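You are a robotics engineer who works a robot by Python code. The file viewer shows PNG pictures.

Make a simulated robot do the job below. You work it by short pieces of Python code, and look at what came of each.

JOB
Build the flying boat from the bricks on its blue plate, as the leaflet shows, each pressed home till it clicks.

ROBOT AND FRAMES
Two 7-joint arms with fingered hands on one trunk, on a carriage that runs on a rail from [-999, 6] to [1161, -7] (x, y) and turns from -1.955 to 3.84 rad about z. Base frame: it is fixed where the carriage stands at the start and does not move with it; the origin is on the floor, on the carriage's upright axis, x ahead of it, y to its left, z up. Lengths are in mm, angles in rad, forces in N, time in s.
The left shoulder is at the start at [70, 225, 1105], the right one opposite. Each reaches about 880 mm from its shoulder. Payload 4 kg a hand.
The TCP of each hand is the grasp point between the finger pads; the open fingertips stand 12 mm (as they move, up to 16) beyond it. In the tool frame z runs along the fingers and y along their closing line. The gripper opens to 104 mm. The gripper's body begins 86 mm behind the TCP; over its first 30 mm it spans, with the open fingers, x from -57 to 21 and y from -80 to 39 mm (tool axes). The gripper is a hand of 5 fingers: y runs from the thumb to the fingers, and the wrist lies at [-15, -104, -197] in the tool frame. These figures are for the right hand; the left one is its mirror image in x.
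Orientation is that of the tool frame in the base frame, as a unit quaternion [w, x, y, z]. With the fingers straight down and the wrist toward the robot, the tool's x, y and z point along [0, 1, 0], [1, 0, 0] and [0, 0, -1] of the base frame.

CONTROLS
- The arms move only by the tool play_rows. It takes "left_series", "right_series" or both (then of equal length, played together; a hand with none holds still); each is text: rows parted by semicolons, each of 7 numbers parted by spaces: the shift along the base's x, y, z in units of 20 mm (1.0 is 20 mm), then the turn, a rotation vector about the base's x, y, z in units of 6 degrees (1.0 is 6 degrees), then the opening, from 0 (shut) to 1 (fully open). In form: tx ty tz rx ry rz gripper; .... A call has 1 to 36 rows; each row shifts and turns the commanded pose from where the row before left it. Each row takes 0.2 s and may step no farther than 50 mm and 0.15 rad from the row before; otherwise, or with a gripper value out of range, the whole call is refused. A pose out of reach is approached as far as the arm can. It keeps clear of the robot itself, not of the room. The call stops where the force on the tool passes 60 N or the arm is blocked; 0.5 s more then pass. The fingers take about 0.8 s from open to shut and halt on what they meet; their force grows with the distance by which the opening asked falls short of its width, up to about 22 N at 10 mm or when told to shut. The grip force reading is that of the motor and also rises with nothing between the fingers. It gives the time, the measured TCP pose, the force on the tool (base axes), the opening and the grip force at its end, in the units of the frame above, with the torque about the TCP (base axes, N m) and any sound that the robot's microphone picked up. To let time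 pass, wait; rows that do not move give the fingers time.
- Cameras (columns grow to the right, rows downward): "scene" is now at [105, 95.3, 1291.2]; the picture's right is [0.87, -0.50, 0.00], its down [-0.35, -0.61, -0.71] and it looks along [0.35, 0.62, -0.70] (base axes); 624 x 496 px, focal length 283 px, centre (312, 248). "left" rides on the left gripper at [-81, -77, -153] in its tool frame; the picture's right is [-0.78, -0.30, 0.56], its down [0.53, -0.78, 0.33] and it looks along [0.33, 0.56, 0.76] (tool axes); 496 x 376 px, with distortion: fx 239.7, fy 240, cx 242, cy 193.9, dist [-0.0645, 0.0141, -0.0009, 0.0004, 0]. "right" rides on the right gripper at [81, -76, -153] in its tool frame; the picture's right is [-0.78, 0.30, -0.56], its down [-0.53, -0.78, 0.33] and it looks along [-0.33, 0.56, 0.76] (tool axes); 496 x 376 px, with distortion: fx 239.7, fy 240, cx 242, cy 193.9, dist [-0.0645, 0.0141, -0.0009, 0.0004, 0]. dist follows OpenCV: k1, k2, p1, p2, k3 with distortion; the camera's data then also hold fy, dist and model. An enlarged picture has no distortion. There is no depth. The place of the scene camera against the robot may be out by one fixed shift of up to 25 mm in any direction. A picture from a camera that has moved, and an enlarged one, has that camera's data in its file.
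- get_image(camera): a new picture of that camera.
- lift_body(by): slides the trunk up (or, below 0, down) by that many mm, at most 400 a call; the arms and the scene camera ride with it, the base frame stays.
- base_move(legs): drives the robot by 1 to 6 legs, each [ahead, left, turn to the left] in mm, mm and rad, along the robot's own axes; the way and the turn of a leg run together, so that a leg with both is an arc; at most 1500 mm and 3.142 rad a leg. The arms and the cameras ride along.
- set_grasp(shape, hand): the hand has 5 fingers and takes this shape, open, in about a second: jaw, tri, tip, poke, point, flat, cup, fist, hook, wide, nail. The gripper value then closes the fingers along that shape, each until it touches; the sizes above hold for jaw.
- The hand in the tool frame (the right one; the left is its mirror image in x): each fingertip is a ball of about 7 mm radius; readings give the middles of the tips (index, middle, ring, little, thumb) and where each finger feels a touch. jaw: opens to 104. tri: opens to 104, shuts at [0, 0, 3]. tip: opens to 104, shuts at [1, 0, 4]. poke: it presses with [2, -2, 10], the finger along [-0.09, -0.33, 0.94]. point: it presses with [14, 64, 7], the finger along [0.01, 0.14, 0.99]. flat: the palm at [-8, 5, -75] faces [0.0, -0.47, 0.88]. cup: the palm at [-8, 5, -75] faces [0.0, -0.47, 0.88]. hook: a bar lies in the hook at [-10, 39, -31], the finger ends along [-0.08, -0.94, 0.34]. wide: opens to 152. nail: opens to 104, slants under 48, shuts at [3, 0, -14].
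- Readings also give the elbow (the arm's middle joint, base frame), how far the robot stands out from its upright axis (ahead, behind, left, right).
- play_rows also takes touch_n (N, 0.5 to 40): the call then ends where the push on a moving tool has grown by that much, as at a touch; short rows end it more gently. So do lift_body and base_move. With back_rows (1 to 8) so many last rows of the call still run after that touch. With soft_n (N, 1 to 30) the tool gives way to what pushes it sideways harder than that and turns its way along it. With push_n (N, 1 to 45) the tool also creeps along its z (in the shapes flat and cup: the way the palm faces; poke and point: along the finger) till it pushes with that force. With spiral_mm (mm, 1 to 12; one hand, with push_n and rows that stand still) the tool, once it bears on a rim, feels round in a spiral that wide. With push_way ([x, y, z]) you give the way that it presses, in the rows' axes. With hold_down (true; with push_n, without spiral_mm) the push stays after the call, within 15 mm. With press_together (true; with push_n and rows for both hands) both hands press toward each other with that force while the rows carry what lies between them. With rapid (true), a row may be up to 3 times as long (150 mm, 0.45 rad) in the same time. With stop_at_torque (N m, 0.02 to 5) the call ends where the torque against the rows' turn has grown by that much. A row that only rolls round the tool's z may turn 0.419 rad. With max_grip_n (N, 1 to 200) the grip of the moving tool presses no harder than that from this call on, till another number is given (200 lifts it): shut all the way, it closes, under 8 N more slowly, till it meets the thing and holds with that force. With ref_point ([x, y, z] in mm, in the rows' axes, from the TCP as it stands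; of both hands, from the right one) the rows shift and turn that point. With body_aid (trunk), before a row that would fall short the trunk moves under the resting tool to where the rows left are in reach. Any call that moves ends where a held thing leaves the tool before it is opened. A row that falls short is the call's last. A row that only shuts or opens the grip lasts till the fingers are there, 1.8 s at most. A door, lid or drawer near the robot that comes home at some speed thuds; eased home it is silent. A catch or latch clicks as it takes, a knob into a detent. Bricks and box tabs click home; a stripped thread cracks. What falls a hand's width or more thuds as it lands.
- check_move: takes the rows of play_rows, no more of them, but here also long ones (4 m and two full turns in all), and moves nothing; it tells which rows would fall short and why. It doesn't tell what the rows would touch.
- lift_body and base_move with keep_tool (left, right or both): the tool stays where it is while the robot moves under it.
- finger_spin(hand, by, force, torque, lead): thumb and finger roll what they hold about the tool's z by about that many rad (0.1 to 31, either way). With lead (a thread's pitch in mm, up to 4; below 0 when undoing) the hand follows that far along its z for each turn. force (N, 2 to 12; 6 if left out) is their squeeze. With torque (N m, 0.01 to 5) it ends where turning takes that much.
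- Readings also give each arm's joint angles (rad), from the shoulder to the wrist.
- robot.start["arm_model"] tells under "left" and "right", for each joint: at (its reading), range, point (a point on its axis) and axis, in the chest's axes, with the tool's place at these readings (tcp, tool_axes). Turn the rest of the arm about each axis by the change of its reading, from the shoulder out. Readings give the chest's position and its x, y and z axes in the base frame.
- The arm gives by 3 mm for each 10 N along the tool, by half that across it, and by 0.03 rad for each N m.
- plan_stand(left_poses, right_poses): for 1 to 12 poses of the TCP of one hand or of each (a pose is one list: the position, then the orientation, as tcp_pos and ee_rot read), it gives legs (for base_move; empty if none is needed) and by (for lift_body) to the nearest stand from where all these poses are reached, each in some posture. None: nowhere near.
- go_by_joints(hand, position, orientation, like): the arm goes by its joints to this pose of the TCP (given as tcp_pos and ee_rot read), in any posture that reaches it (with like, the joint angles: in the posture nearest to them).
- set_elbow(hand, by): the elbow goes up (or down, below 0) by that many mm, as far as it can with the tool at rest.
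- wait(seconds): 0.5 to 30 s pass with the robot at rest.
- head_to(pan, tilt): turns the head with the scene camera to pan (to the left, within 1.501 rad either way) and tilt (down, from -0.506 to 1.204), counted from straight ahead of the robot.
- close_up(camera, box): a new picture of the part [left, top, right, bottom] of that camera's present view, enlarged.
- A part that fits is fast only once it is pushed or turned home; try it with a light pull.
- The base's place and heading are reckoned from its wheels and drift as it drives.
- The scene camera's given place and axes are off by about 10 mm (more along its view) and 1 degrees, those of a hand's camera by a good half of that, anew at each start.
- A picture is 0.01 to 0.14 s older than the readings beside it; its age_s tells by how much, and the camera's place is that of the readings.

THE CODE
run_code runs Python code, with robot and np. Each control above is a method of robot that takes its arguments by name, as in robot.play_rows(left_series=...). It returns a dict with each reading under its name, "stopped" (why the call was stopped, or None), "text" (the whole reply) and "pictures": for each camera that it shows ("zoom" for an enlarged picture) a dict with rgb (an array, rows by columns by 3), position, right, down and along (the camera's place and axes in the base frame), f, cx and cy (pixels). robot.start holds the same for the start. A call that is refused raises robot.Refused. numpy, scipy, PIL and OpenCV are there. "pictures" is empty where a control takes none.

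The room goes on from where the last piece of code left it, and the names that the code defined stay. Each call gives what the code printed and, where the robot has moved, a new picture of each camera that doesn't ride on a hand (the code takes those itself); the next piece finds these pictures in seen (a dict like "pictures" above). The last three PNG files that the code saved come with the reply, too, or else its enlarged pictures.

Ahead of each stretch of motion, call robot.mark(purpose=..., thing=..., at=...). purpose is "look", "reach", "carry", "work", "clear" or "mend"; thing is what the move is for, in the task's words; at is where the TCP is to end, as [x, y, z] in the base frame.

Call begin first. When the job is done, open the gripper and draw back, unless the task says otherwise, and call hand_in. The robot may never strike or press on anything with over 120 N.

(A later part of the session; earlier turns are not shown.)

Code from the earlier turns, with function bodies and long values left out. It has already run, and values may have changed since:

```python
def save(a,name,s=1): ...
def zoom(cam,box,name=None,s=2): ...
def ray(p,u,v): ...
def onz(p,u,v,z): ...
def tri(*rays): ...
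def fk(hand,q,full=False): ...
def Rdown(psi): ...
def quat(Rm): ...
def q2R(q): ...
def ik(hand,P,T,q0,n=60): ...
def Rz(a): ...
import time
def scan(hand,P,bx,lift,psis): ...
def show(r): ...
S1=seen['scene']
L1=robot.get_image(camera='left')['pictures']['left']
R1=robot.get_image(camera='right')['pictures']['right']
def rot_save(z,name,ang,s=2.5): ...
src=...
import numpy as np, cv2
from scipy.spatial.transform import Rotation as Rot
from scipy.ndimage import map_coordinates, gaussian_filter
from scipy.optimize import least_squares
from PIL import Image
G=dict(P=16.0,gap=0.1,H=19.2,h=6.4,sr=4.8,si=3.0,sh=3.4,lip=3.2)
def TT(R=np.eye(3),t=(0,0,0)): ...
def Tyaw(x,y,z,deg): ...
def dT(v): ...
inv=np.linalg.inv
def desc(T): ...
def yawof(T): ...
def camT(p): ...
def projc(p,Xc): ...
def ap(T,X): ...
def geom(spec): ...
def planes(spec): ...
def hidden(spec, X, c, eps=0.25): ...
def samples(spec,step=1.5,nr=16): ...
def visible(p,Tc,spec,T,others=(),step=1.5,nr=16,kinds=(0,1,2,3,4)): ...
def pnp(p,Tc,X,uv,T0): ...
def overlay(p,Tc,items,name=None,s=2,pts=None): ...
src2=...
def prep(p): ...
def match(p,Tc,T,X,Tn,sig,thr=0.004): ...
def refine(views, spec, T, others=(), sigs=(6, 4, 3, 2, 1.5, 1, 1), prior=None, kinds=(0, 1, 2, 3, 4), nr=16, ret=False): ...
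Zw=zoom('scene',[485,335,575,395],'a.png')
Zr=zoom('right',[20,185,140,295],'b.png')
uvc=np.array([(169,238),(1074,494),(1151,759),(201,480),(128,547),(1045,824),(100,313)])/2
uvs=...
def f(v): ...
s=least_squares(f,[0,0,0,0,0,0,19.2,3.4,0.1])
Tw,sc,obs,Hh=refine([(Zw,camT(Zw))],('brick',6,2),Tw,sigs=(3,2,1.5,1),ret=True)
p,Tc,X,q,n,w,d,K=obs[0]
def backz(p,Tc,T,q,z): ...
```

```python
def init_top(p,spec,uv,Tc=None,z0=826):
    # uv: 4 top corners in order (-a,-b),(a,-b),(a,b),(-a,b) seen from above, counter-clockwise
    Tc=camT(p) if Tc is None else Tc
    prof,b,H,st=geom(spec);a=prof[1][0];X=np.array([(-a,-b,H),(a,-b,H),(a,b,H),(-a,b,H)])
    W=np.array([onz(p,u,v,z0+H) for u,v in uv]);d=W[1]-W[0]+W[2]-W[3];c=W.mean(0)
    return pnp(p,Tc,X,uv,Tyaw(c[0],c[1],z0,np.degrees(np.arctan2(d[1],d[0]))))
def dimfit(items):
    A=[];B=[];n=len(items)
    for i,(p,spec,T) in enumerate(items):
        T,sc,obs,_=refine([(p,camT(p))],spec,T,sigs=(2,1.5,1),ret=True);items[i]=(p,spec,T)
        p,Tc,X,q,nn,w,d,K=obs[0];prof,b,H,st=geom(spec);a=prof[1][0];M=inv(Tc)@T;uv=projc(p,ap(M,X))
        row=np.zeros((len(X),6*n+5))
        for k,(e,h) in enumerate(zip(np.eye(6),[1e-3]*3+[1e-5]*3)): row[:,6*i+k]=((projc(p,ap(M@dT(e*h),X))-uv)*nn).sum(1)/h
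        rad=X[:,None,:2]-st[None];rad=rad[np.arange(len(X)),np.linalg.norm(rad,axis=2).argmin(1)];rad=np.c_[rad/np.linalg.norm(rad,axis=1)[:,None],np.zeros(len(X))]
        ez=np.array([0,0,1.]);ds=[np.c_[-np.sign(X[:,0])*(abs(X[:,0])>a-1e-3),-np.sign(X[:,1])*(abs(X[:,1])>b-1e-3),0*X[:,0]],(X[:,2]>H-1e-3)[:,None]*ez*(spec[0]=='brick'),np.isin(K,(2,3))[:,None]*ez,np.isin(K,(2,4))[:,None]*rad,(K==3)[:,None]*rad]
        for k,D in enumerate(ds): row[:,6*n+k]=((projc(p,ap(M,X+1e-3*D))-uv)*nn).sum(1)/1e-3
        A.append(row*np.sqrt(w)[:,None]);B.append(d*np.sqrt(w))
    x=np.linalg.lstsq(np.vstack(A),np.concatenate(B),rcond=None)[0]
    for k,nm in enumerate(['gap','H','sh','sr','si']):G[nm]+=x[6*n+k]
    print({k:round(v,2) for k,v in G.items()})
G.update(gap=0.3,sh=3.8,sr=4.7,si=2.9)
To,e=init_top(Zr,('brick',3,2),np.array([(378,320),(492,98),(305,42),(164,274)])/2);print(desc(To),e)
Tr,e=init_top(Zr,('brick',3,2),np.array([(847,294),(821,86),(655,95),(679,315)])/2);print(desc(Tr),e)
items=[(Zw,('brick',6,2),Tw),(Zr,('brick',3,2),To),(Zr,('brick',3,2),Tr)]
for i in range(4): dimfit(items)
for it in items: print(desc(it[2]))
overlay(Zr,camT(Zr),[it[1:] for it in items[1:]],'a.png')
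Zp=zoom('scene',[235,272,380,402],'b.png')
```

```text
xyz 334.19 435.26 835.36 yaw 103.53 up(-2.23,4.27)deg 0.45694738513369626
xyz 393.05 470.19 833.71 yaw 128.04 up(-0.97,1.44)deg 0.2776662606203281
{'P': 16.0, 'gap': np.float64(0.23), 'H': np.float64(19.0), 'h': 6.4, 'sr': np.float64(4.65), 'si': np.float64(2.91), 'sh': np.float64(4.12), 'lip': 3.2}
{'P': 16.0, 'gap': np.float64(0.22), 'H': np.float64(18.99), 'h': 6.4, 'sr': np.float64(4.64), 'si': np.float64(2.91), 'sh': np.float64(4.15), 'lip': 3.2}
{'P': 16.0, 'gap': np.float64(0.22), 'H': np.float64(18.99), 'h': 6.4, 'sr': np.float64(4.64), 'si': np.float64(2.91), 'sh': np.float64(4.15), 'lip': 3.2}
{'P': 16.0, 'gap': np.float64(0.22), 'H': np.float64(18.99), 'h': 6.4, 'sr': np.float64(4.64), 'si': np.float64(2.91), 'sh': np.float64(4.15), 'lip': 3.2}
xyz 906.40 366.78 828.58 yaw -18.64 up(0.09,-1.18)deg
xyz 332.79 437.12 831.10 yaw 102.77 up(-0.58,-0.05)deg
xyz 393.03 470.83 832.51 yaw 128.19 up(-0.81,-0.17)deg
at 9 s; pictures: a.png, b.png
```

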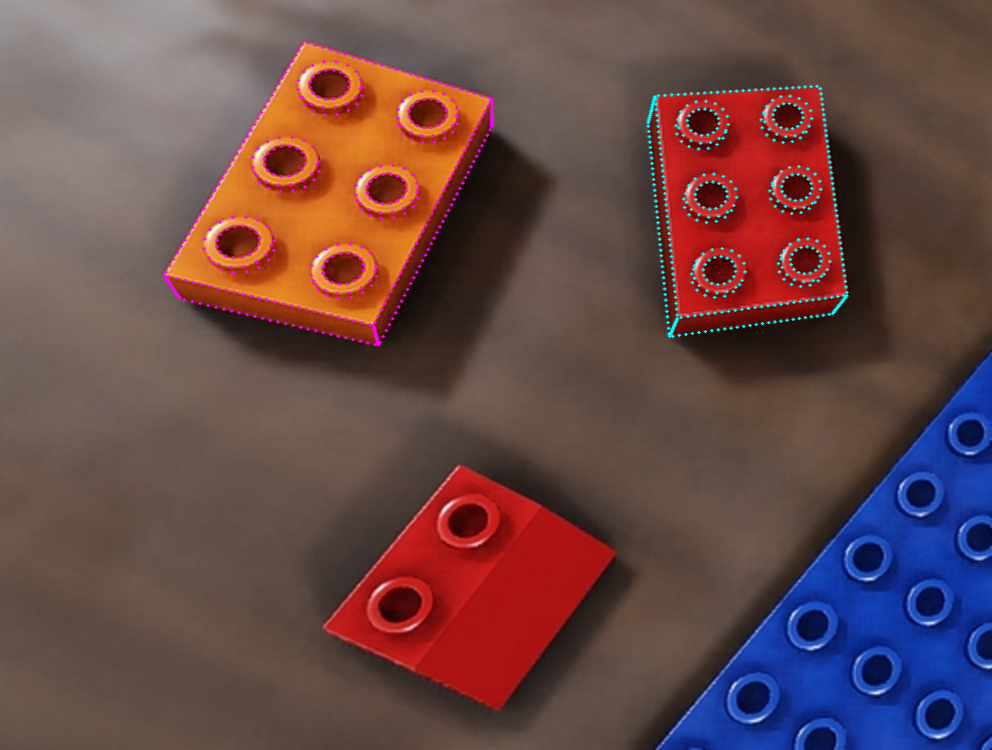

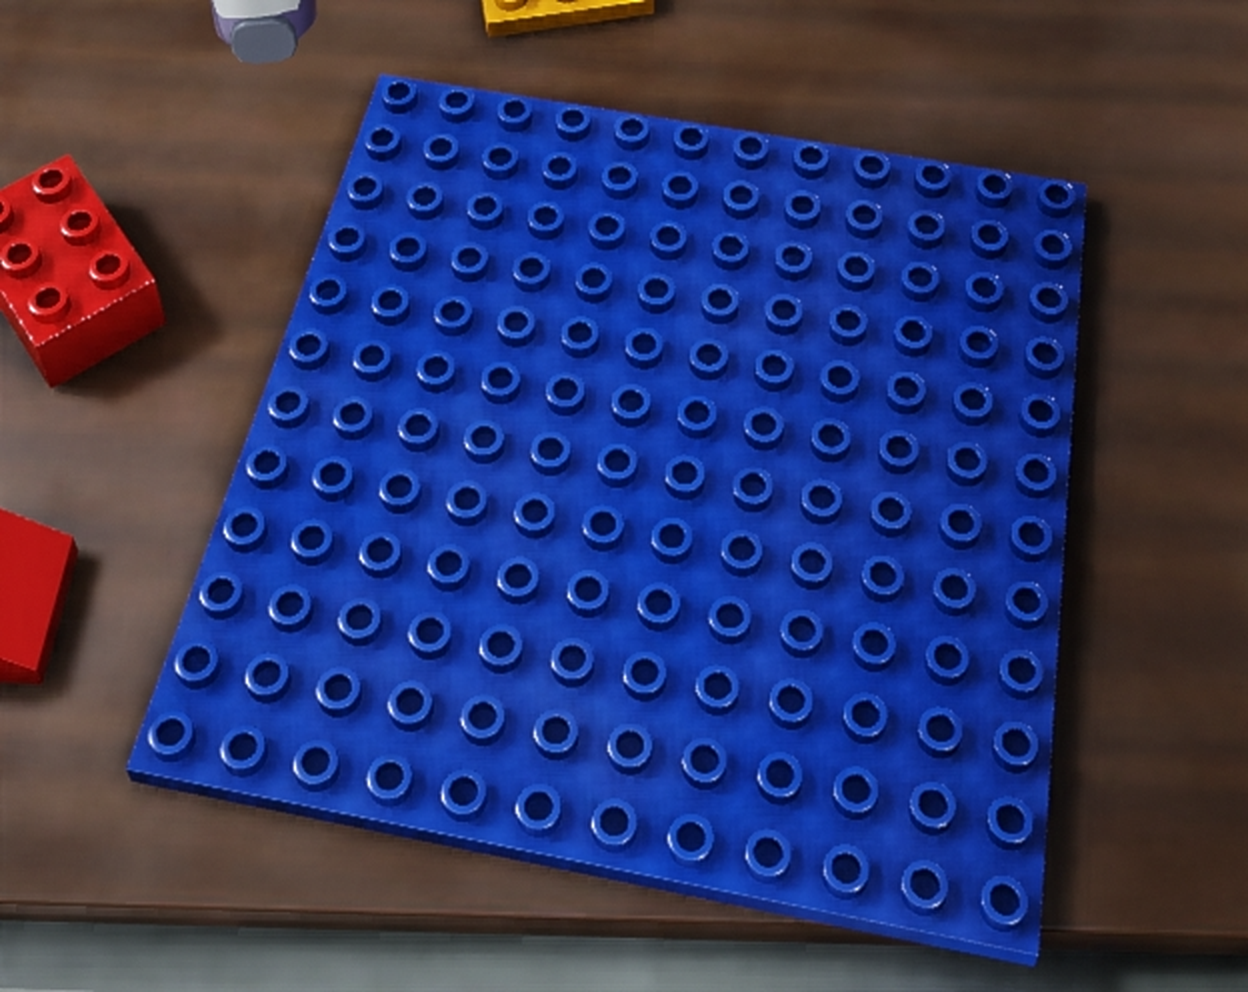

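```python
G.update(gap=0.22,H=19.1,sh=4.1,sr=4.65,si=2.9)
BP=('plate',12,12)
Tp_s,e=init_top(Zp,BP,np.array([(128,769),(1039,956),(1086,184),(380,74)])/2);print(desc(Tp_s),e)
Tp_s,sc=refine([(Zp,camT(Zp))],BP,Tp_s,sigs=(2,1.5,1,1),kinds=(0,2,3,4),nr=10);print('scene',desc(Tp_s),sc)
overlay(Zp,camT(Zp),[(BP,Tp_s)],'a.png')
Zpr=zoom('right',[80,200,260,376])
def stud(c,r,z=None): return ((c-5.5)*16,(r-5.5)*16,G['h']+G['sh'] if z is None else z)
Tp_r,e=pnp(Zpr,camT(Zpr),[stud(0,0),stud(0,11),stud(9,0),stud(4,0),stud(0,6)],np.array([(202,472),(549,48),(574,709),(377,584),(419,209)])/2,Tp_s);print(desc(Tp_r),e)
Tp_r,sc=refine([(Zpr,camT(Zpr))],BP,Tp_r,sigs=(2,1.5,1,1),kinds=(0,2,3,4),nr=10);print('right',desc(Tp_r),sc)
overlay(Zpr,camT(Zpr),[(BP,Tp_r)],'b.png')
Zl=zoom('left',[380,20,496,200],'c.png')
```

```text
xyz 554.37 430.77 830.04 yaw -10.33 up(0.41,-1.14)deg 0.22507092287404817
scene xyz 554.20 430.12 831.03 yaw -10.43 up(0.14,-0.97)deg 0.746577110374529
xyz 543.30 427.59 832.57 yaw -9.56 up(-0.06,0.33)deg 0.20259426134328085
right xyz 543.79 427.63 833.84 yaw -9.53 up(-0.64,0.01)deg 0.6146436119950646
at 9 s; pictures: a.png, b.png, c.png
```

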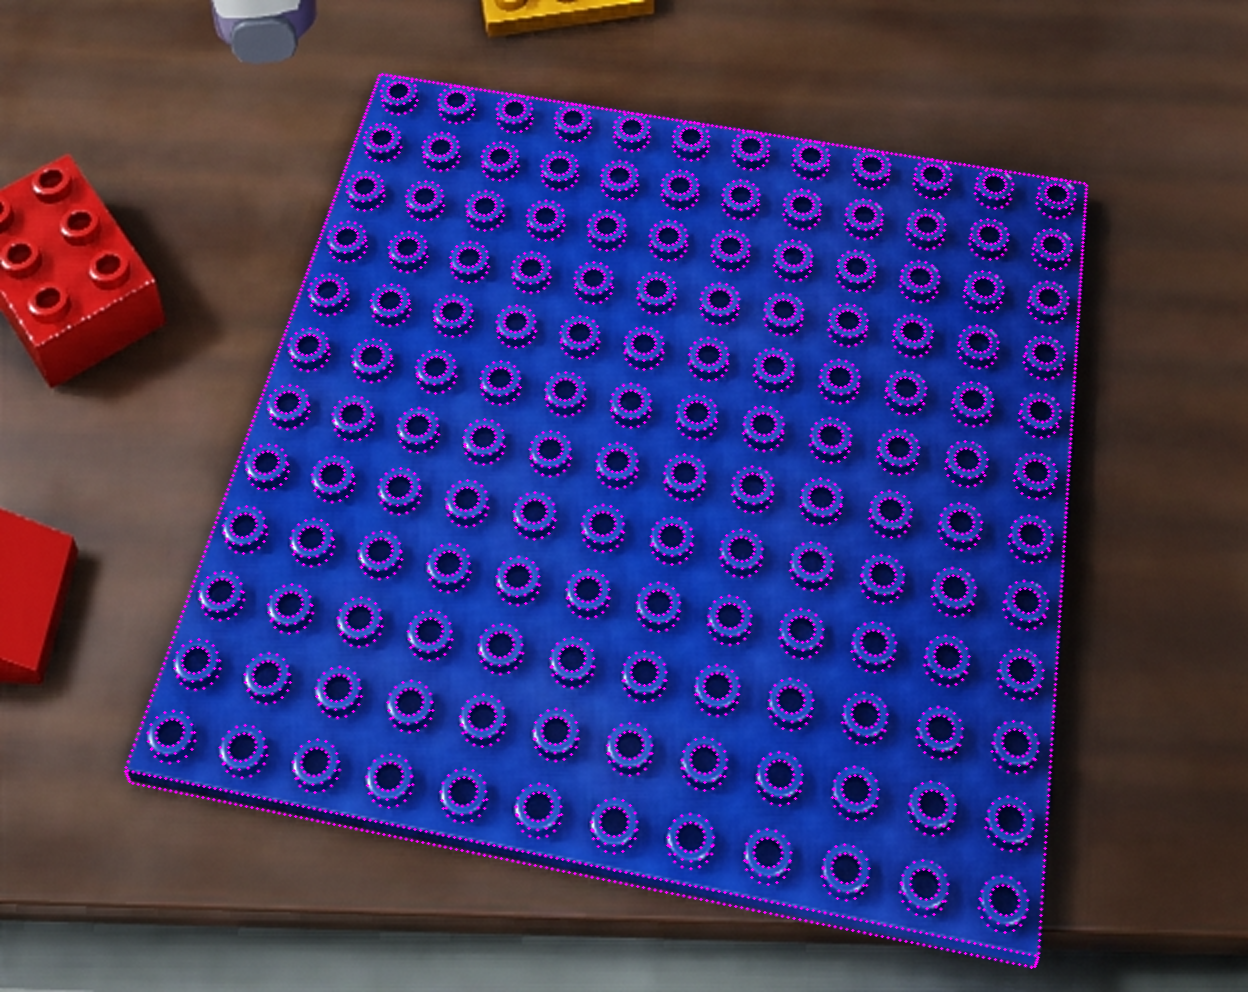

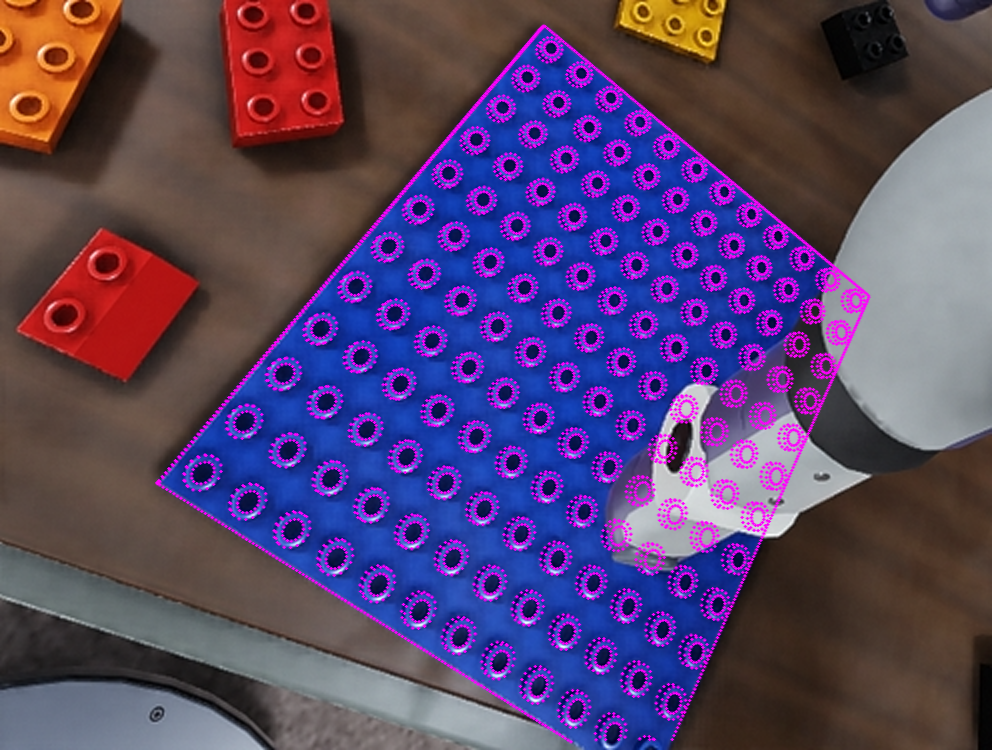

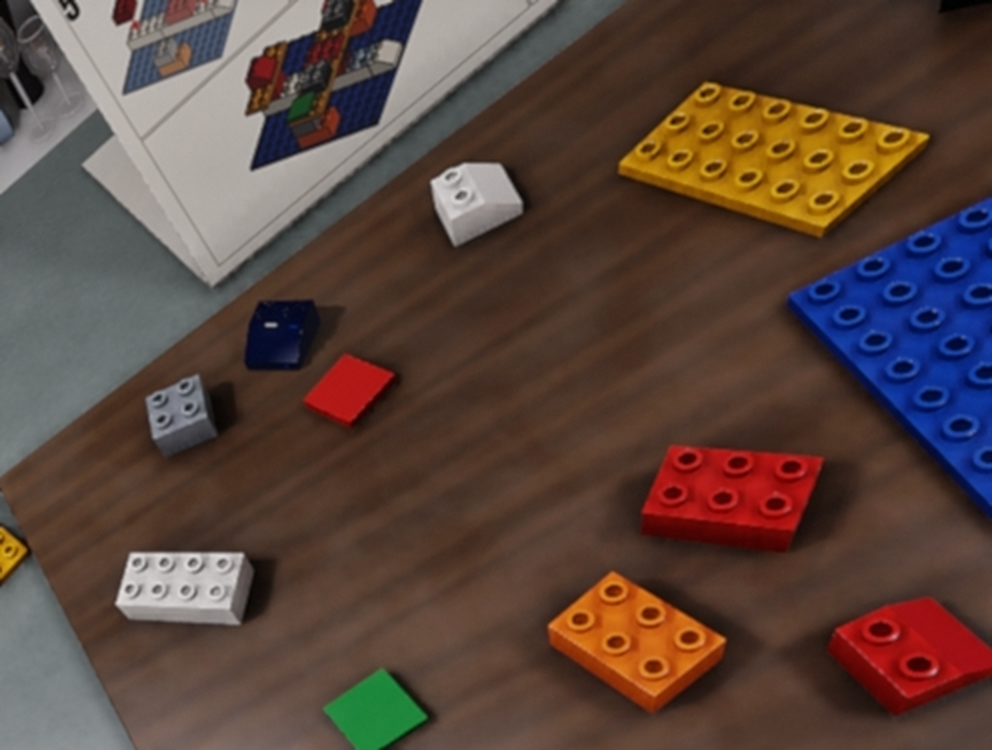

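```python
src3=r'''
def search(p,Tc,spec,T0,dxy=8,sxy=1.0,yaws=(0,),blur=2.0,others=(),dzs=(0,)):
    im=np.sqrt(p['rgb'].astype(np.float32)/255+0.01)
    gx=np.stack([gaussian_filter(im[...,c],blur,order=(0,1)) for c in range(3)],-1);gy=np.stack([gaussian_filter(im[...,c],blur,order=(1,0)) for c in range(3)],-1)
    A,B,C=(gx*gx).sum(-1),(gx*gy).sum(-1),(gy*gy).sum(-1);h,w=A.shape
    if p.get('mask') is not None: A,B,C=A*p['mask'],B*p['mask'],C*p['mask']
    o=np.arange(-dxy,dxy+1e-6,sxy);D=np.array([(a,b,c) for a in o for b in o for c in dzs]);best=(-1,None)
    for yw in yaws:
        T=T0@Tyaw(0,0,0,yw);X,Tn,K=visible(p,Tc,spec,T,others,step=2.5,nr=8);M=inv(Tc)@T
        if len(X)<5:continue
        uv=projc(p,ap(M,X));t=projc(p,ap(M,X+.05*Tn))-uv;t/=np.linalg.norm(t,axis=1)[:,None]+1e-12;nx,ny=-t[:,1],t[:,0]
        Xc=ap(M,X)[None]+(D@(inv(Tc)@T0)[:3,:3].T)[:,None]
        U=projc(p,Xc.reshape(-1,3)).reshape(len(D),-1,2);i=np.clip(U[...,1].astype(int),0,h-1);j=np.clip(U[...,0].astype(int),0,w-1)
        a,b,c=A[i,j],B[i,j],C[i,j];gn=np.maximum(a*nx*nx+2*b*nx*ny+c*ny*ny,0);g=np.sqrt(gn)
        s=(g/(g+0.02/blur)*(gn/(a+c+1e-12))**2).mean(1);k=s.argmax()
        if s[k]>best[0]:best=(s[k],T0@TT(t=D[k])@Tyaw(0,0,0,yw))
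    return best[1],best[0]
def box_for(p,Tc,items,marg=1.35,minw=None):
    U=[]
    for spec,T in items:
        prof,b,H,st=geom(spec);a=prof[1][0]
        U.append(projc(p,ap(inv(Tc)@T,[(x,y,z) for x in(-a,a) for y in(-b,b) for z in(0,H+4)])))
    U=np.vstack(U);lo,hi=U.min(0),U.max(0);c=(lo+hi)/2;h,w=p['rgb'].shape[:2]
    W=max((hi-lo)[0]*marg,(hi-lo)[1]*marg*w/h,minw or w/6);W=min(W,w);Hh=W*h/w
    x0=np.clip(c[0]-W/2,0,w-W);y0=np.clip(c[1]-Hh/2,0,h-Hh)
    return [x0,y0,x0+W,y0+Hh]
def tile(ims,name,cols=3):
    h=max(i.shape[0] for i in ims);w=max(i.shape[1] for i in ims);rows=(len(ims)+cols-1)//cols
    out=np.zeros((rows*h,cols*w,3),np.uint8)
    for k,i in enumerate(ims): out[k//cols*h:k//cols*h+i.shape[0],k%cols*w:k%cols*w+i.shape[1]]=i
    Image.fromarray(out).save(name)
'''
open('vis3.py','w').write(src3);exec(src3)
# first guess of the scene camera's error: level the plate, and agree with the right camera
Tp0=Tyaw(546,428,832.5,-9.7)
Cs=Tp0@inv(Tp_s)
def sceneT(p): return Cs@camT(p)
def onzT(p,Tc,u,v,z):
    d=Tc[:3,:3]@np.array([(u-p['cx'])/p['f'],(v-p['cy'])/p['f'],1]);o=Tc[:3,3];return o+d*(z-o[2])/d[2]
ZB=832.5
PARTS=dict(w26=(('brick',6,2),(530,363),ZB),blkA=(('brick',2,2),(456,357),ZB),orR=(('brick',3,2),(440,298),ZB),y26=(('plate',6,2),(453,275),ZB),gyR=(('brick',2,2),(514,285),ZB),
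 blkB=(('brick',2,2),(342,251),ZB),y36M=(('plate',6,3),(297,258),ZB),bsl=(('slope',2,2),(221,229),ZB),rt=(('tile',2,2),(218,249),ZB),gyL=(('brick',2,2),(193,231),ZB),w24=(('brick',4,2),(154,261),ZB),
 y36L=(('plate',6,3),(129,234),ZB-8),gt=(('tile',2,2),(153,308),ZB),r23=(('brick',3,2),(232,303),ZB),orL=(('brick',3,2),(196,319),ZB),rsl=(('slope',2,2),(222,346),ZB),rp=(('plate',3,2),(38,327),ZB-8))
SPEC={k:v[0] for k,v in PARTS.items()};POSE={};ZS={};ims=[]
for k,(spec,uv,z0) in PARTS.items():
    c=onzT(S1,sceneT(S1),*uv,z0+geom(spec)[2]);T=Tyaw(c[0],c[1],z0,0)
    z=zoom('scene',box_for(S1,sceneT(S1),[(spec,T)]));ZS[k]=z
    sym=360 if spec[0]=='slope' else 90 if spec[1]==spec[2] else 180
    T,s=search(z,sceneT(z),spec,T,dxy=7,yaws=np.arange(-sym/2,sym/2,3),blur=2.5)
    T,sc=refine([(z,sceneT(z))],spec,T,sigs=(3,2,1.5,1),prior=(T,[9,9,3,.01,.01,.2]));POSE[k]=T
    print(k,desc(T),round(s,2),round(sc,2))
    im=overlay(z,sceneT(z),[(spec,T)],s=1);ims.append(im[98:398,112:512])
tile(ims[:9],'a.png');tile(ims[9:],'b.png')
```

```text
w26 xyz 899.11 369.23 831.77 yaw -17.92 up(-0.08,-0.17)deg 0.81 0.75
blkA xyz 784.85 379.30 830.35 yaw 12.94 up(-0.16,-0.17)deg 0.66 0.67
orR xyz 791.14 491.28 832.35 yaw 66.13 up(0.05,-0.12)deg 0.74 0.75
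y26 xyz 844.68 566.51 831.70 yaw 9.02 up(0.05,-0.19)deg 0.75 0.77
gyR xyz 952.32 530.75 830.94 yaw -32.07 up(-0.05,-0.15)deg 0.68 0.72
blkB xyz 610.96 623.67 830.55 yaw -43.96 up(-0.13,-0.10)deg 0.65 0.67
y36M xyz 508.73 608.13 833.44 yaw -77.81 up(-0.02,0.12)deg 0.73 0.75
bsl xyz 315.44 689.45 832.07 yaw -140.21 up(-0.05,0.08)deg 0.57 0.44
rt xyz 323.31 633.40 831.97 yaw 18.46 up(0.33,-0.10)deg 0.8 0.67
gyL xyz 249.64 683.69 832.22 yaw -18.16 up(0.06,-0.21)deg 0.69 0.75
w24 xyz 199.89 581.00 833.08 yaw -41.12 up(0.07,-0.01)deg 0.7 0.77
y36L xyz 78.14 692.93 820.47 yaw 15.70 up(0.03,-0.07)deg 0.67 0.72
gt xyz 238.73 468.63 830.29 yaw 4.74 up(-0.06,-0.05)deg 0.78 0.71
r23 xyz 395.18 471.86 832.29 yaw -51.86 up(-0.06,-0.19)deg 0.71 0.72
orL xyz 334.62 438.61 831.55 yaw -77.34 up(0.04,-0.17)deg 0.73 0.75
rsl xyz 396.33 387.72 830.57 yaw -2.27 up(-0.21,-0.08)deg 0.7 0.6
rp xyz 36.27 430.64 820.40 yaw 3.88 up(0.06,0.02)deg 0.78 0.75
at 9 s; pictures: a.png, b.png
```

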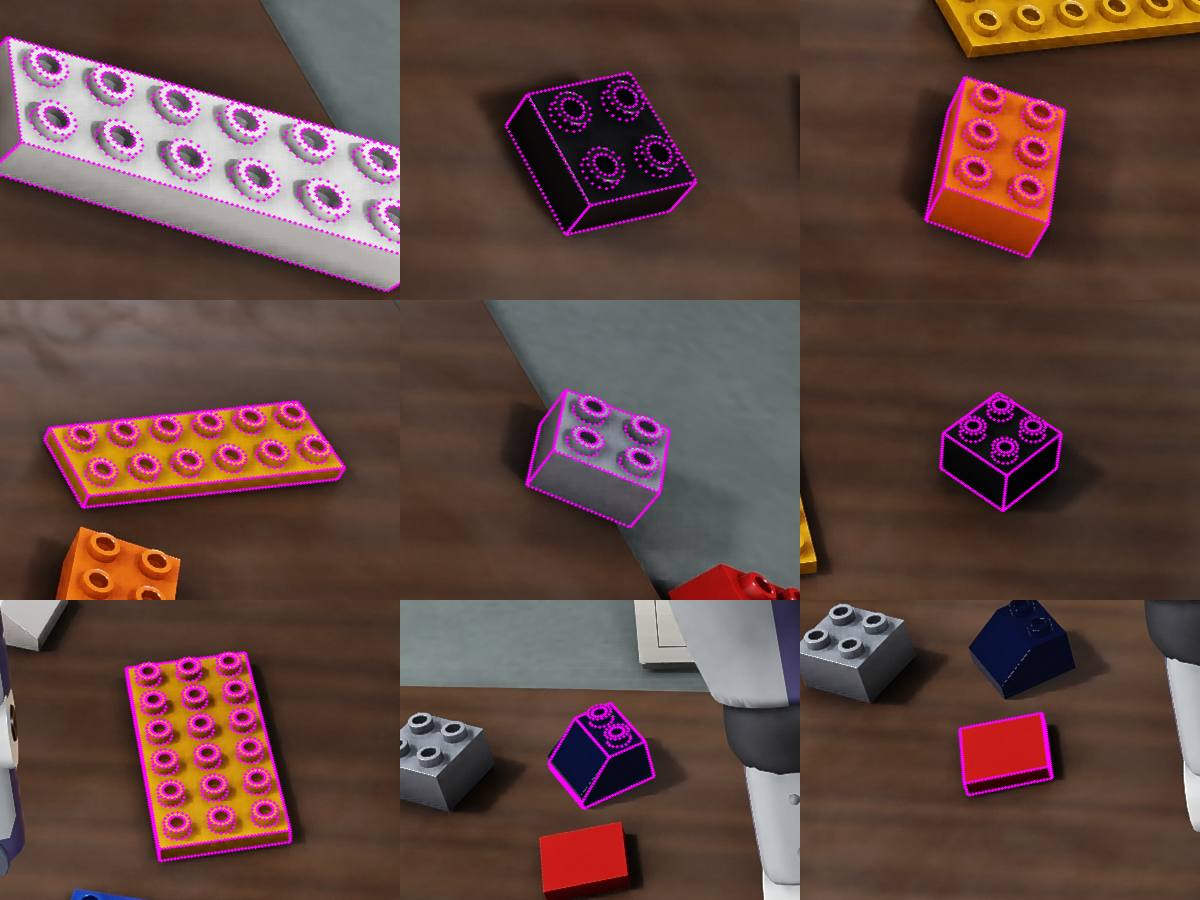

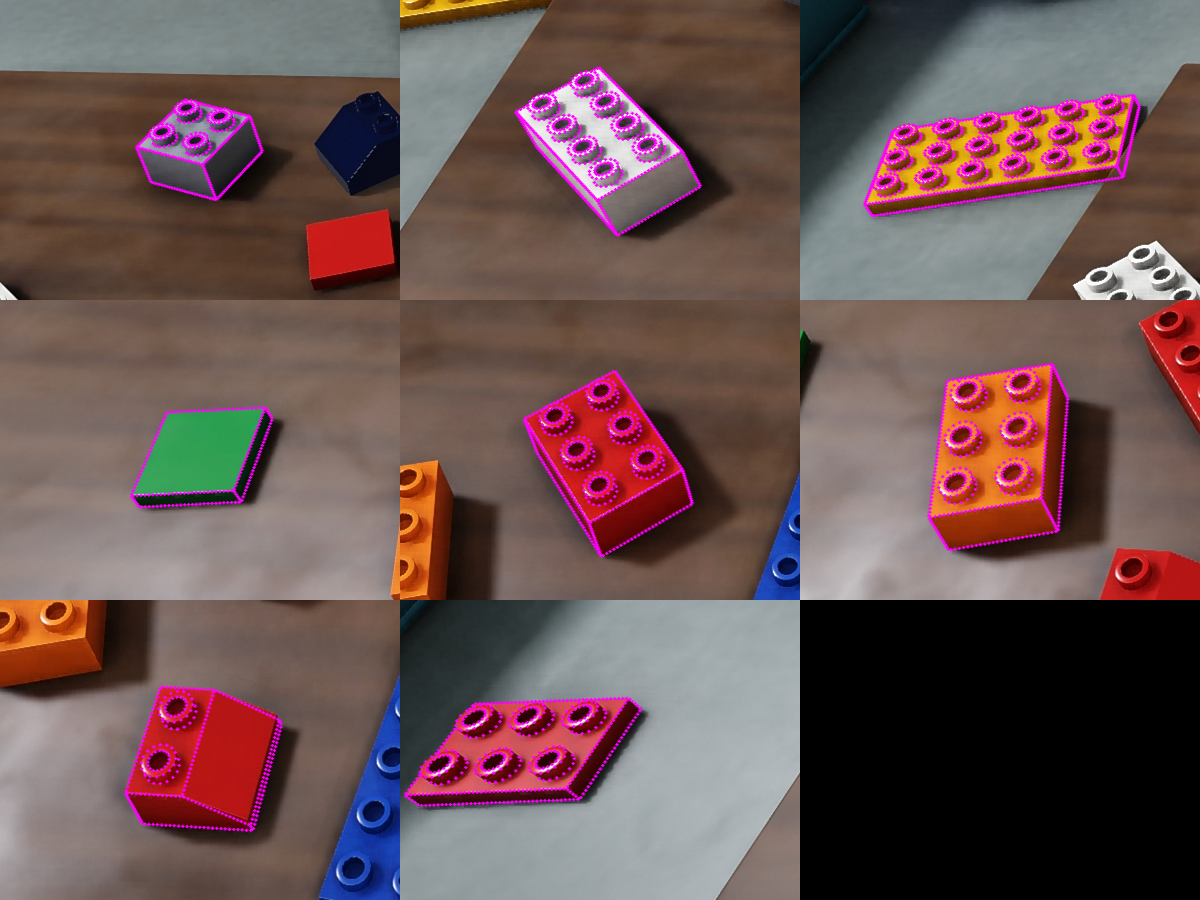

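```python
src4=r'''
OBS=[]   # dict(cam, stop, obj, Tc (reported), M (part in camera), W (sqrt information))
CAL=dict(left=np.zeros(6),right=np.zeros(6),scene=np.zeros(6))
def CT(p,cam): return camT(p)@dT(CAL[cam])
def lg(E): return np.r_[E[:3,3],Rot.from_matrix(E[:3,:3]).as_rotvec()]
def addobs(cam,stop,obj,p,Tc,T,H):
    C=inv(H*0.5+np.diag([1e-3]*3+[1.]*3))+np.diag([.15**2]*3+[.002**2]*3)
    M=inv(Tc)@T;v=inv(M)[:3,3];C[:3,:3]+=np.outer(v,v)*0.002**2
    OBS.append(dict(cam=cam,stop=stop,obj=obj,Tc=camT(p),M=M,W=np.linalg.cholesky(inv(C)).T))
def measure(cam,base,k,T0,stop=None,dxy=6,yaws=(-3,0,3),others=(),spec=None,prior=None,marg=1.35,minw=None,maskf=None,kinds=(0,1,2,3,4),obj=None,dzs=(0,)):
    spec=spec or SPEC[k]
    z=zoom(cam,box_for(base,CT(base,cam),[(spec,T0)],marg,minw));Tc=CT(z,cam)
    if maskf: z['mask']=maskf(z)
    T=T0;ppm=z['f']/np.linalg.norm(T0[:3,3]-Tc[:3,3])
    if dxy: T,s=search(z,Tc,spec,T0,dxy=dxy,sxy=min(1.,3/ppm),yaws=yaws,blur=2.5,others=others,dzs=dzs)
    T,sc,obs,H=refine([(z,Tc)],spec,T,others=others,sigs=(3,2,1.5,1),prior=(T,prior or [9,9,4,.02,.02,.2]),ret=True,kinds=kinds,nr=10 if spec[1]>6 else 16)
    if stop is not None: addobs(cam,stop,obj or k,z,Tc,T,H)
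    return T,sc,z
LEVEL={}
def bundle(verbose=True,sp=(0.5,0.002)):
    objs=sorted({o['obj'] for o in OBS});stops=sorted({(o['cam'],o['stop']) for o in OBS});cams=['left','right','scene']
    def un(x):
        c={n:x[6*i:6*i+6] for i,n in enumerate(cams)};i=18;zb,zt=x[i:i+2];i+=2
        ob={}
        for n in objs: ob[n]=x[i:i+6];i+=6
        st={}
        for n in stops: st[n]=x[i:i+6];i+=6
        return c,zb,zt,ob,st
    P0={n:POSE[n].copy() for n in objs}
    tc0=np.array([0,0,190.]);sh=TT(t=tc0);shi=inv(sh)
    def f(x):
        c,zb,zt,ob,st=un(x);r=[];Tn={n:P0[n]@dT(ob[n]) for n in objs};Ts={n:sh@dT(st[n])@shi for n in stops};Tk={n:dT(c[n]) for n in cams}
        for o in OBS:
            e=o['W']@lg(inv(o['M'])@inv(o['Tc']@Ts[(o['cam'],o['stop'])]@Tk[o['cam']])@Tn[o['obj']]);s=np.linalg.norm(e)
            r.append(e/(1+(s/5)**2)**.25)
        for n in objs:
            lv=LEVEL.get(n,'board')
            if lv=='free':continue
            r.append([(Tn[n][2,3]-(zb if lv=='board' else zt))/0.1,Tn[n][0,2]/.001,Tn[n][1,2]/.001])
        for n in stops: r.append(st[n]/np.array([sp[0]]*3+[sp[1]]*3))
        for n in cams: r.append(c[n]/np.array(([12]*3+[.015]*3) if n=='scene' else [3.5]*3+[.007]*3))
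        r.append([(zb-832)/30,(zt-820)/30])
        return np.concatenate(r)
    x=np.zeros(20+6*len(objs)+6*len(stops));x[:18]=np.concatenate([CAL[n] for n in cams]);x[18:20]=ZB,ZB-12
    hs=np.r_[np.tile([1e-3]*3+[1e-5]*3,3),1e-3,1e-3,np.tile([1e-3]*3+[1e-5]*3,len(objs)+len(stops))]
    for it in range(4):
        r=f(x)
        if it in(0,2): J=np.column_stack([(f(x+h*e)-r)/h for e,h in zip(np.eye(len(x)),hs)])
        x=x-np.linalg.lstsq(J,r,rcond=None)[0]
    c,zb,zt,ob,st=un(x);sd=np.sqrt(np.diag(inv(J.T@J)));r=f(x)
    for n in cams:CAL[n]=c[n].copy()
    for n in objs:POSE[n]=P0[n]@dT(ob[n])
    globals().update(ZB=zb,ZT=zt)
    if verbose:
        for i,n in enumerate(cams):print(n,c[n][:3],np.degrees(c[n][3:]),'+-',sd[6*i:6*i+3],np.degrees(sd[6*i+3:6*i+6]))
        print('zb %.2f+-%.2f zt %.2f'%(zb,sd[18],zt))
        print('big res',[(o['cam'],o['stop'],o['obj'],round(float(np.linalg.norm(r[6*i:6*i+6])),1)) for i,o in enumerate(OBS) if np.linalg.norm(r[6*i:6*i+6])>4])
        if verbose>1:
            for n in stops:print(n,st[n][:3],np.degrees(st[n][3:]))
    return st
'''
open('vis4.py','w').write(src4);exec(src4)
CAL['scene']=lg(inv(camT(S1))@sceneT(S1))
SPEC.update(BP=BP,wsl=('slope',2,2),r22=('brick',2,2));POSE['BP']=Tp0
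LEVEL.update(y36L='table',rp='table',r22='free')
# slope lip
for lip in(3.2,4,4.8,5.6,6.4):
    G['lip']=lip
    print(lip,[round(refine([(z,sceneT(z) if z is not Zr else camT(z))],SPEC[k],POSE[k],sigs=(4,3,2,1.5,1,.7))[1],3) for k,z in(('rsl',ZS['rsl']),('rsl',Zr),('bsl',ZS['bsl']))])
zws=zoom('right',[170,115,220,155],'a.png')
zr22=zoom('scene',[500,285,580,345],'b.png')
```

```text
3.2 [np.float64(0.567), np.float64(0.707), np.float64(0.386)]
4 [np.float64(0.561), np.float64(0.708), np.float64(0.373)]
4.8 [np.float64(0.578), np.float64(0.703), np.float64(0.41)]
5.6 [np.float64(0.62), np.float64(0.7), np.float64(0.479)]
6.4 [np.float64(0.668), np.float64(0.693), np.float64(0.515)]
at 9 s; pictures: a.png, b.png
```

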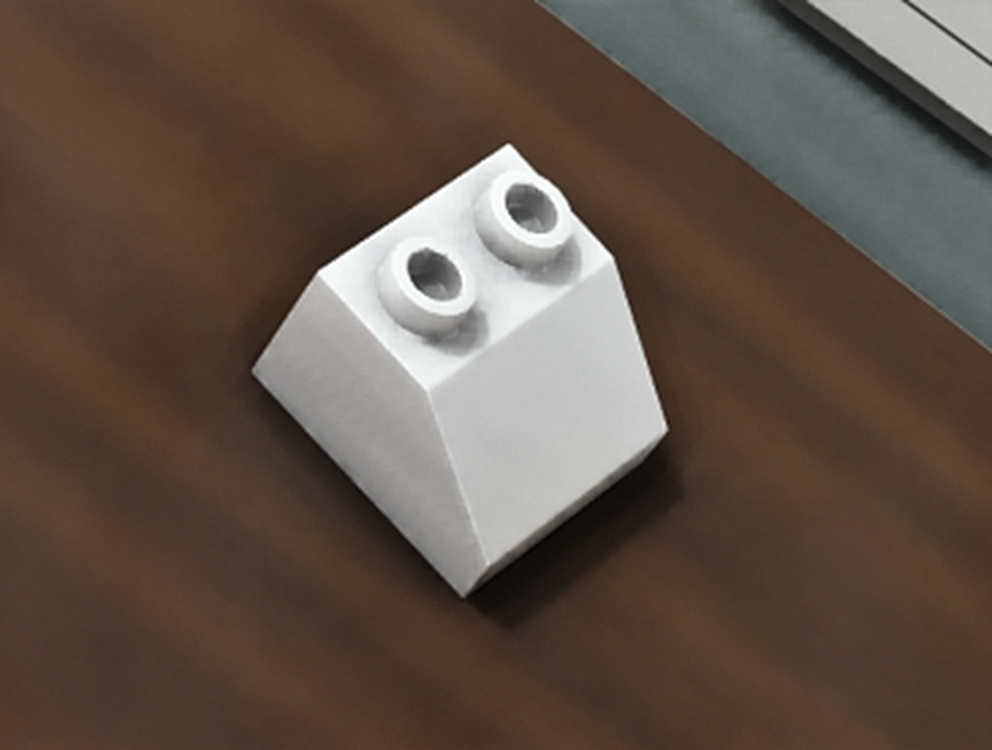

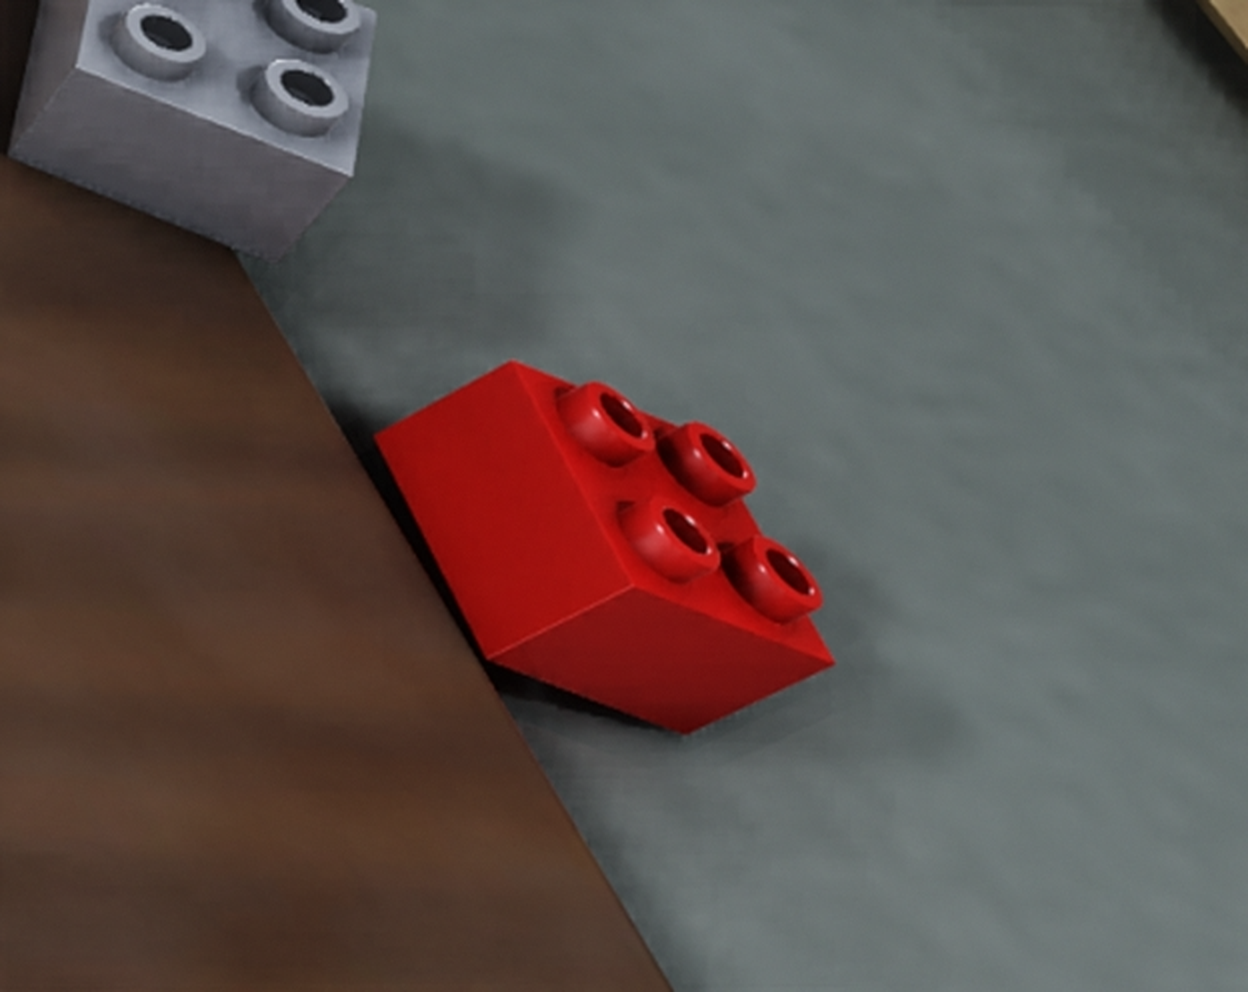

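```python
G['lip']=6.4;a=15.78;H=G['H']
T,e=pnp(zws,camT(zws),[(-a,-a,H),(-a,a,H),(0,a,H),(0,-a,H),(a,-a,6.4),(a,a,6.4),(a,-a,0),(-a,-a,0)],np.array([(318,271),(509,143),(612,254),(428,389),(488,566),(668,428),(464,598),(252,371)])/2,Tyaw(430,690,832,-20));print(desc(T),e);POSE['wsl']=T
T,e=pnp(zr22,sceneT(zr22),[(-a,a,0),(-a,a,H),(-a,-a,H),(-a,-a,0),(a,-a,H),(a,-a,0)],np.array([(375,437),(514,361),(634,586),(488,658),(834,662),(685,736)])/2,Tyaw(970,460,826,0));print(desc(T),e);POSE['r22']=T
POSE['r22'],sc=refine([(zr22,sceneT(zr22))],SPEC['r22'],T,sigs=(2,1.5,1));print(desc(POSE['r22']),sc)
OBS.clear();ims=[]
for k in list(PARTS)+['BP']:
    T,sc,z=measure('scene',S1,k,POSE[k],stop=0,dxy=0,kinds=(0,2,3,4) if k=='BP' else (0,1,2,3,4))
for k in['w24','gyL','rt','wsl','y36M','r23','orL','rsl','BP']:
    T,sc,z=measure('right',R1,k,POSE[k] if k!='BP' else Tp_r,stop=0,dxy=0 if k=='BP' else 7,kinds=(0,2,3,4) if k=='BP' else (0,1,2,3,4));print('R',k,desc(T),round(sc,2))
for k in['w24','gyL','rt','wsl','y36M','r23','orL','gt','rp']:
    T,sc,z=measure('left',L1,k,POSE[k],stop=0,dxy=10);print('L',k,desc(T),round(sc,2));ims.append(overlay(z,CT(z,'left'),[(SPEC[k],T)],s=1))
tile(ims,'a.png')
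t0=time.time();bundle();print(time.time()-t0)
for k in POSE:print(k,desc(POSE[k]))
```

```text
xyz 424.34 687.12 829.67 yaw -15.01 up(-0.91,0.10)deg 0.3997075767792583
xyz 974.83 470.06 819.40 yaw -4.91 up(22.64,-1.69)deg 0.40353240686827485
xyz 970.55 467.06 824.11 yaw -4.47 up(22.60,-1.83)deg 0.6240449174328555
R w24 xyz 198.02 579.21 831.38 yaw -41.19 up(-0.95,0.21)deg 0.67
R gyL xyz 246.76 683.03 829.07 yaw -18.12 up(-0.62,-0.05)deg 0.78
R rt xyz 321.30 631.44 831.60 yaw 18.40 up(-0.06,0.16)deg 0.75
R wsl xyz 424.34 685.44 831.34 yaw -15.28 up(-0.89,-0.19)deg 0.75
R y36M xyz 506.26 609.00 832.46 yaw -77.66 up(-0.67,0.05)deg 0.78
R r23 xyz 392.95 470.96 832.08 yaw -51.78 up(-0.62,-0.03)deg 0.74
R orL xyz 332.73 437.18 830.76 yaw -77.25 up(-0.60,-0.02)deg 0.74
R rsl xyz 394.85 385.98 833.34 yaw -2.45 up(-0.56,-0.43)deg 0.72
R BP xyz 543.81 427.59 833.94 yaw -9.54 up(-0.53,0.05)deg 0.54
L w24 xyz 202.92 587.01 836.37 yaw -41.11 up(-0.22,0.03)deg 0.7
L gyL xyz 253.24 689.43 835.27 yaw -18.17 up(-0.13,-0.19)deg 0.73
L rt xyz 327.51 640.18 834.10 yaw 18.30 up(-0.25,-0.71)deg 0.71
L wsl xyz 429.83 690.65 836.95 yaw -14.92 up(-0.44,-0.06)deg 0.68
L y36M xyz 512.25 615.43 835.92 yaw -77.67 up(-0.17,0.17)deg 0.72
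L r23 xyz 399.00 477.64 836.57 yaw -51.89 up(-0.58,0.01)deg 0.67
L orL xyz 338.61 443.57 837.15 yaw -77.31 up(-0.34,0.02)deg 0.74
L gt xyz 243.77 473.45 835.22 yaw 4.70 up(-0.49,-0.43)deg 0.68
L rp xyz 39.50 436.17 823.02 yaw 4.11 up(0.25,0.20)deg 0.65
left [-0.11  0.6   0.11] [-0.03 -0.08  0.16] +- [2.63 2.66 2.52] [0.24 0.23 0.24]
right [0.76 0.84 0.61] [ 0.01 -0.2   0.19] +- [2.61 2.65 2.49] [0.2  0.18 0.23]
scene [-8.13 -8.19 -0.42] [-1.03 -0.32 -0.5 ] +- [2.88 2.84 2.66] [0.13 0.23 0.22]
zb 831.72+-2.54 zt 819.77
big res [('right', 0, 'w24', 8.1), ('right', 0, 'gyL', 8.4), ('right', 0, 'rt', 6.7), ('right', 0, 'y36M', 6.9), ('right', 0, 'r23', 6.2), ('right', 0, 'orL', 6.1), ('right', 0, 'rsl', 5.3), ('right', 0, 'BP', 4.2), ('left', 0, 'w24', 14.6), ('left', 0, 'gyL', 13.4), ('left', 0, 'rt', 13.2), ('left', 0, 'wsl', 14.6), ('left', 0, 'y36M', 14.8), ('left', 0, 'r23', 15.1), ('left', 0, 'orL', 15.1), ('left', 0, 'gt', 13.6), ('left', 0, 'rp', 13.4)]
2.579746961593628
w26 xyz 897.65 367.24 831.72 yaw -18.05 up(-0.01,-0.00)deg
blkA xyz 782.59 376.92 831.71 yaw 12.84 up(-0.00,-0.00)deg
orR xyz 790.15 489.90 831.72 yaw 65.96 up(-0.00,-0.00)deg
y26 xyz 843.48 564.43 831.72 yaw 8.86 up(0.00,-0.00)deg
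gyR xyz 950.33 527.87 831.72 yaw -32.22 up(-0.00,-0.00)deg
blkB xyz 609.75 620.88 831.71 yaw -44.04 up(-0.00,-0.00)deg
y36M xyz 507.60 608.43 831.72 yaw -77.91 up(-0.00,0.01)deg
bsl xyz 314.90 688.79 831.71 yaw -140.31 up(-0.00,0.00)deg
rt xyz 322.43 632.66 831.72 yaw 18.34 up(0.00,-0.00)deg
gyL xyz 248.81 683.32 831.72 yaw -18.29 up(0.00,-0.00)deg
w24 xyz 198.09 581.60 831.73 yaw -41.28 up(0.00,0.00)deg
y36L xyz 77.16 693.08 819.77 yaw 15.56 up(0.00,0.00)deg
gt xyz 238.38 467.25 831.71 yaw 4.46 up(-0.00,0.00)deg
r23 xyz 393.69 471.31 831.72 yaw -51.96 up(-0.00,-0.00)deg
orL xyz 333.33 437.74 831.72 yaw -77.45 up(0.00,-0.00)deg
rsl xyz 395.08 386.32 831.71 yaw -2.43 up(-0.00,-0.00)deg
rp xyz 34.38 430.98 819.77 yaw 3.75 up(0.00,0.00)deg
BP xyz 544.49 427.31 831.72 yaw -9.81 up(-0.01,0.01)deg
wsl xyz 424.00 684.23 831.71 yaw -15.13 up(-0.00,-0.00)deg
r22 xyz 970.55 467.06 824.11 yaw -4.47 up(22.60,-1.83)deg
at 9 s; pictures: a.png
```

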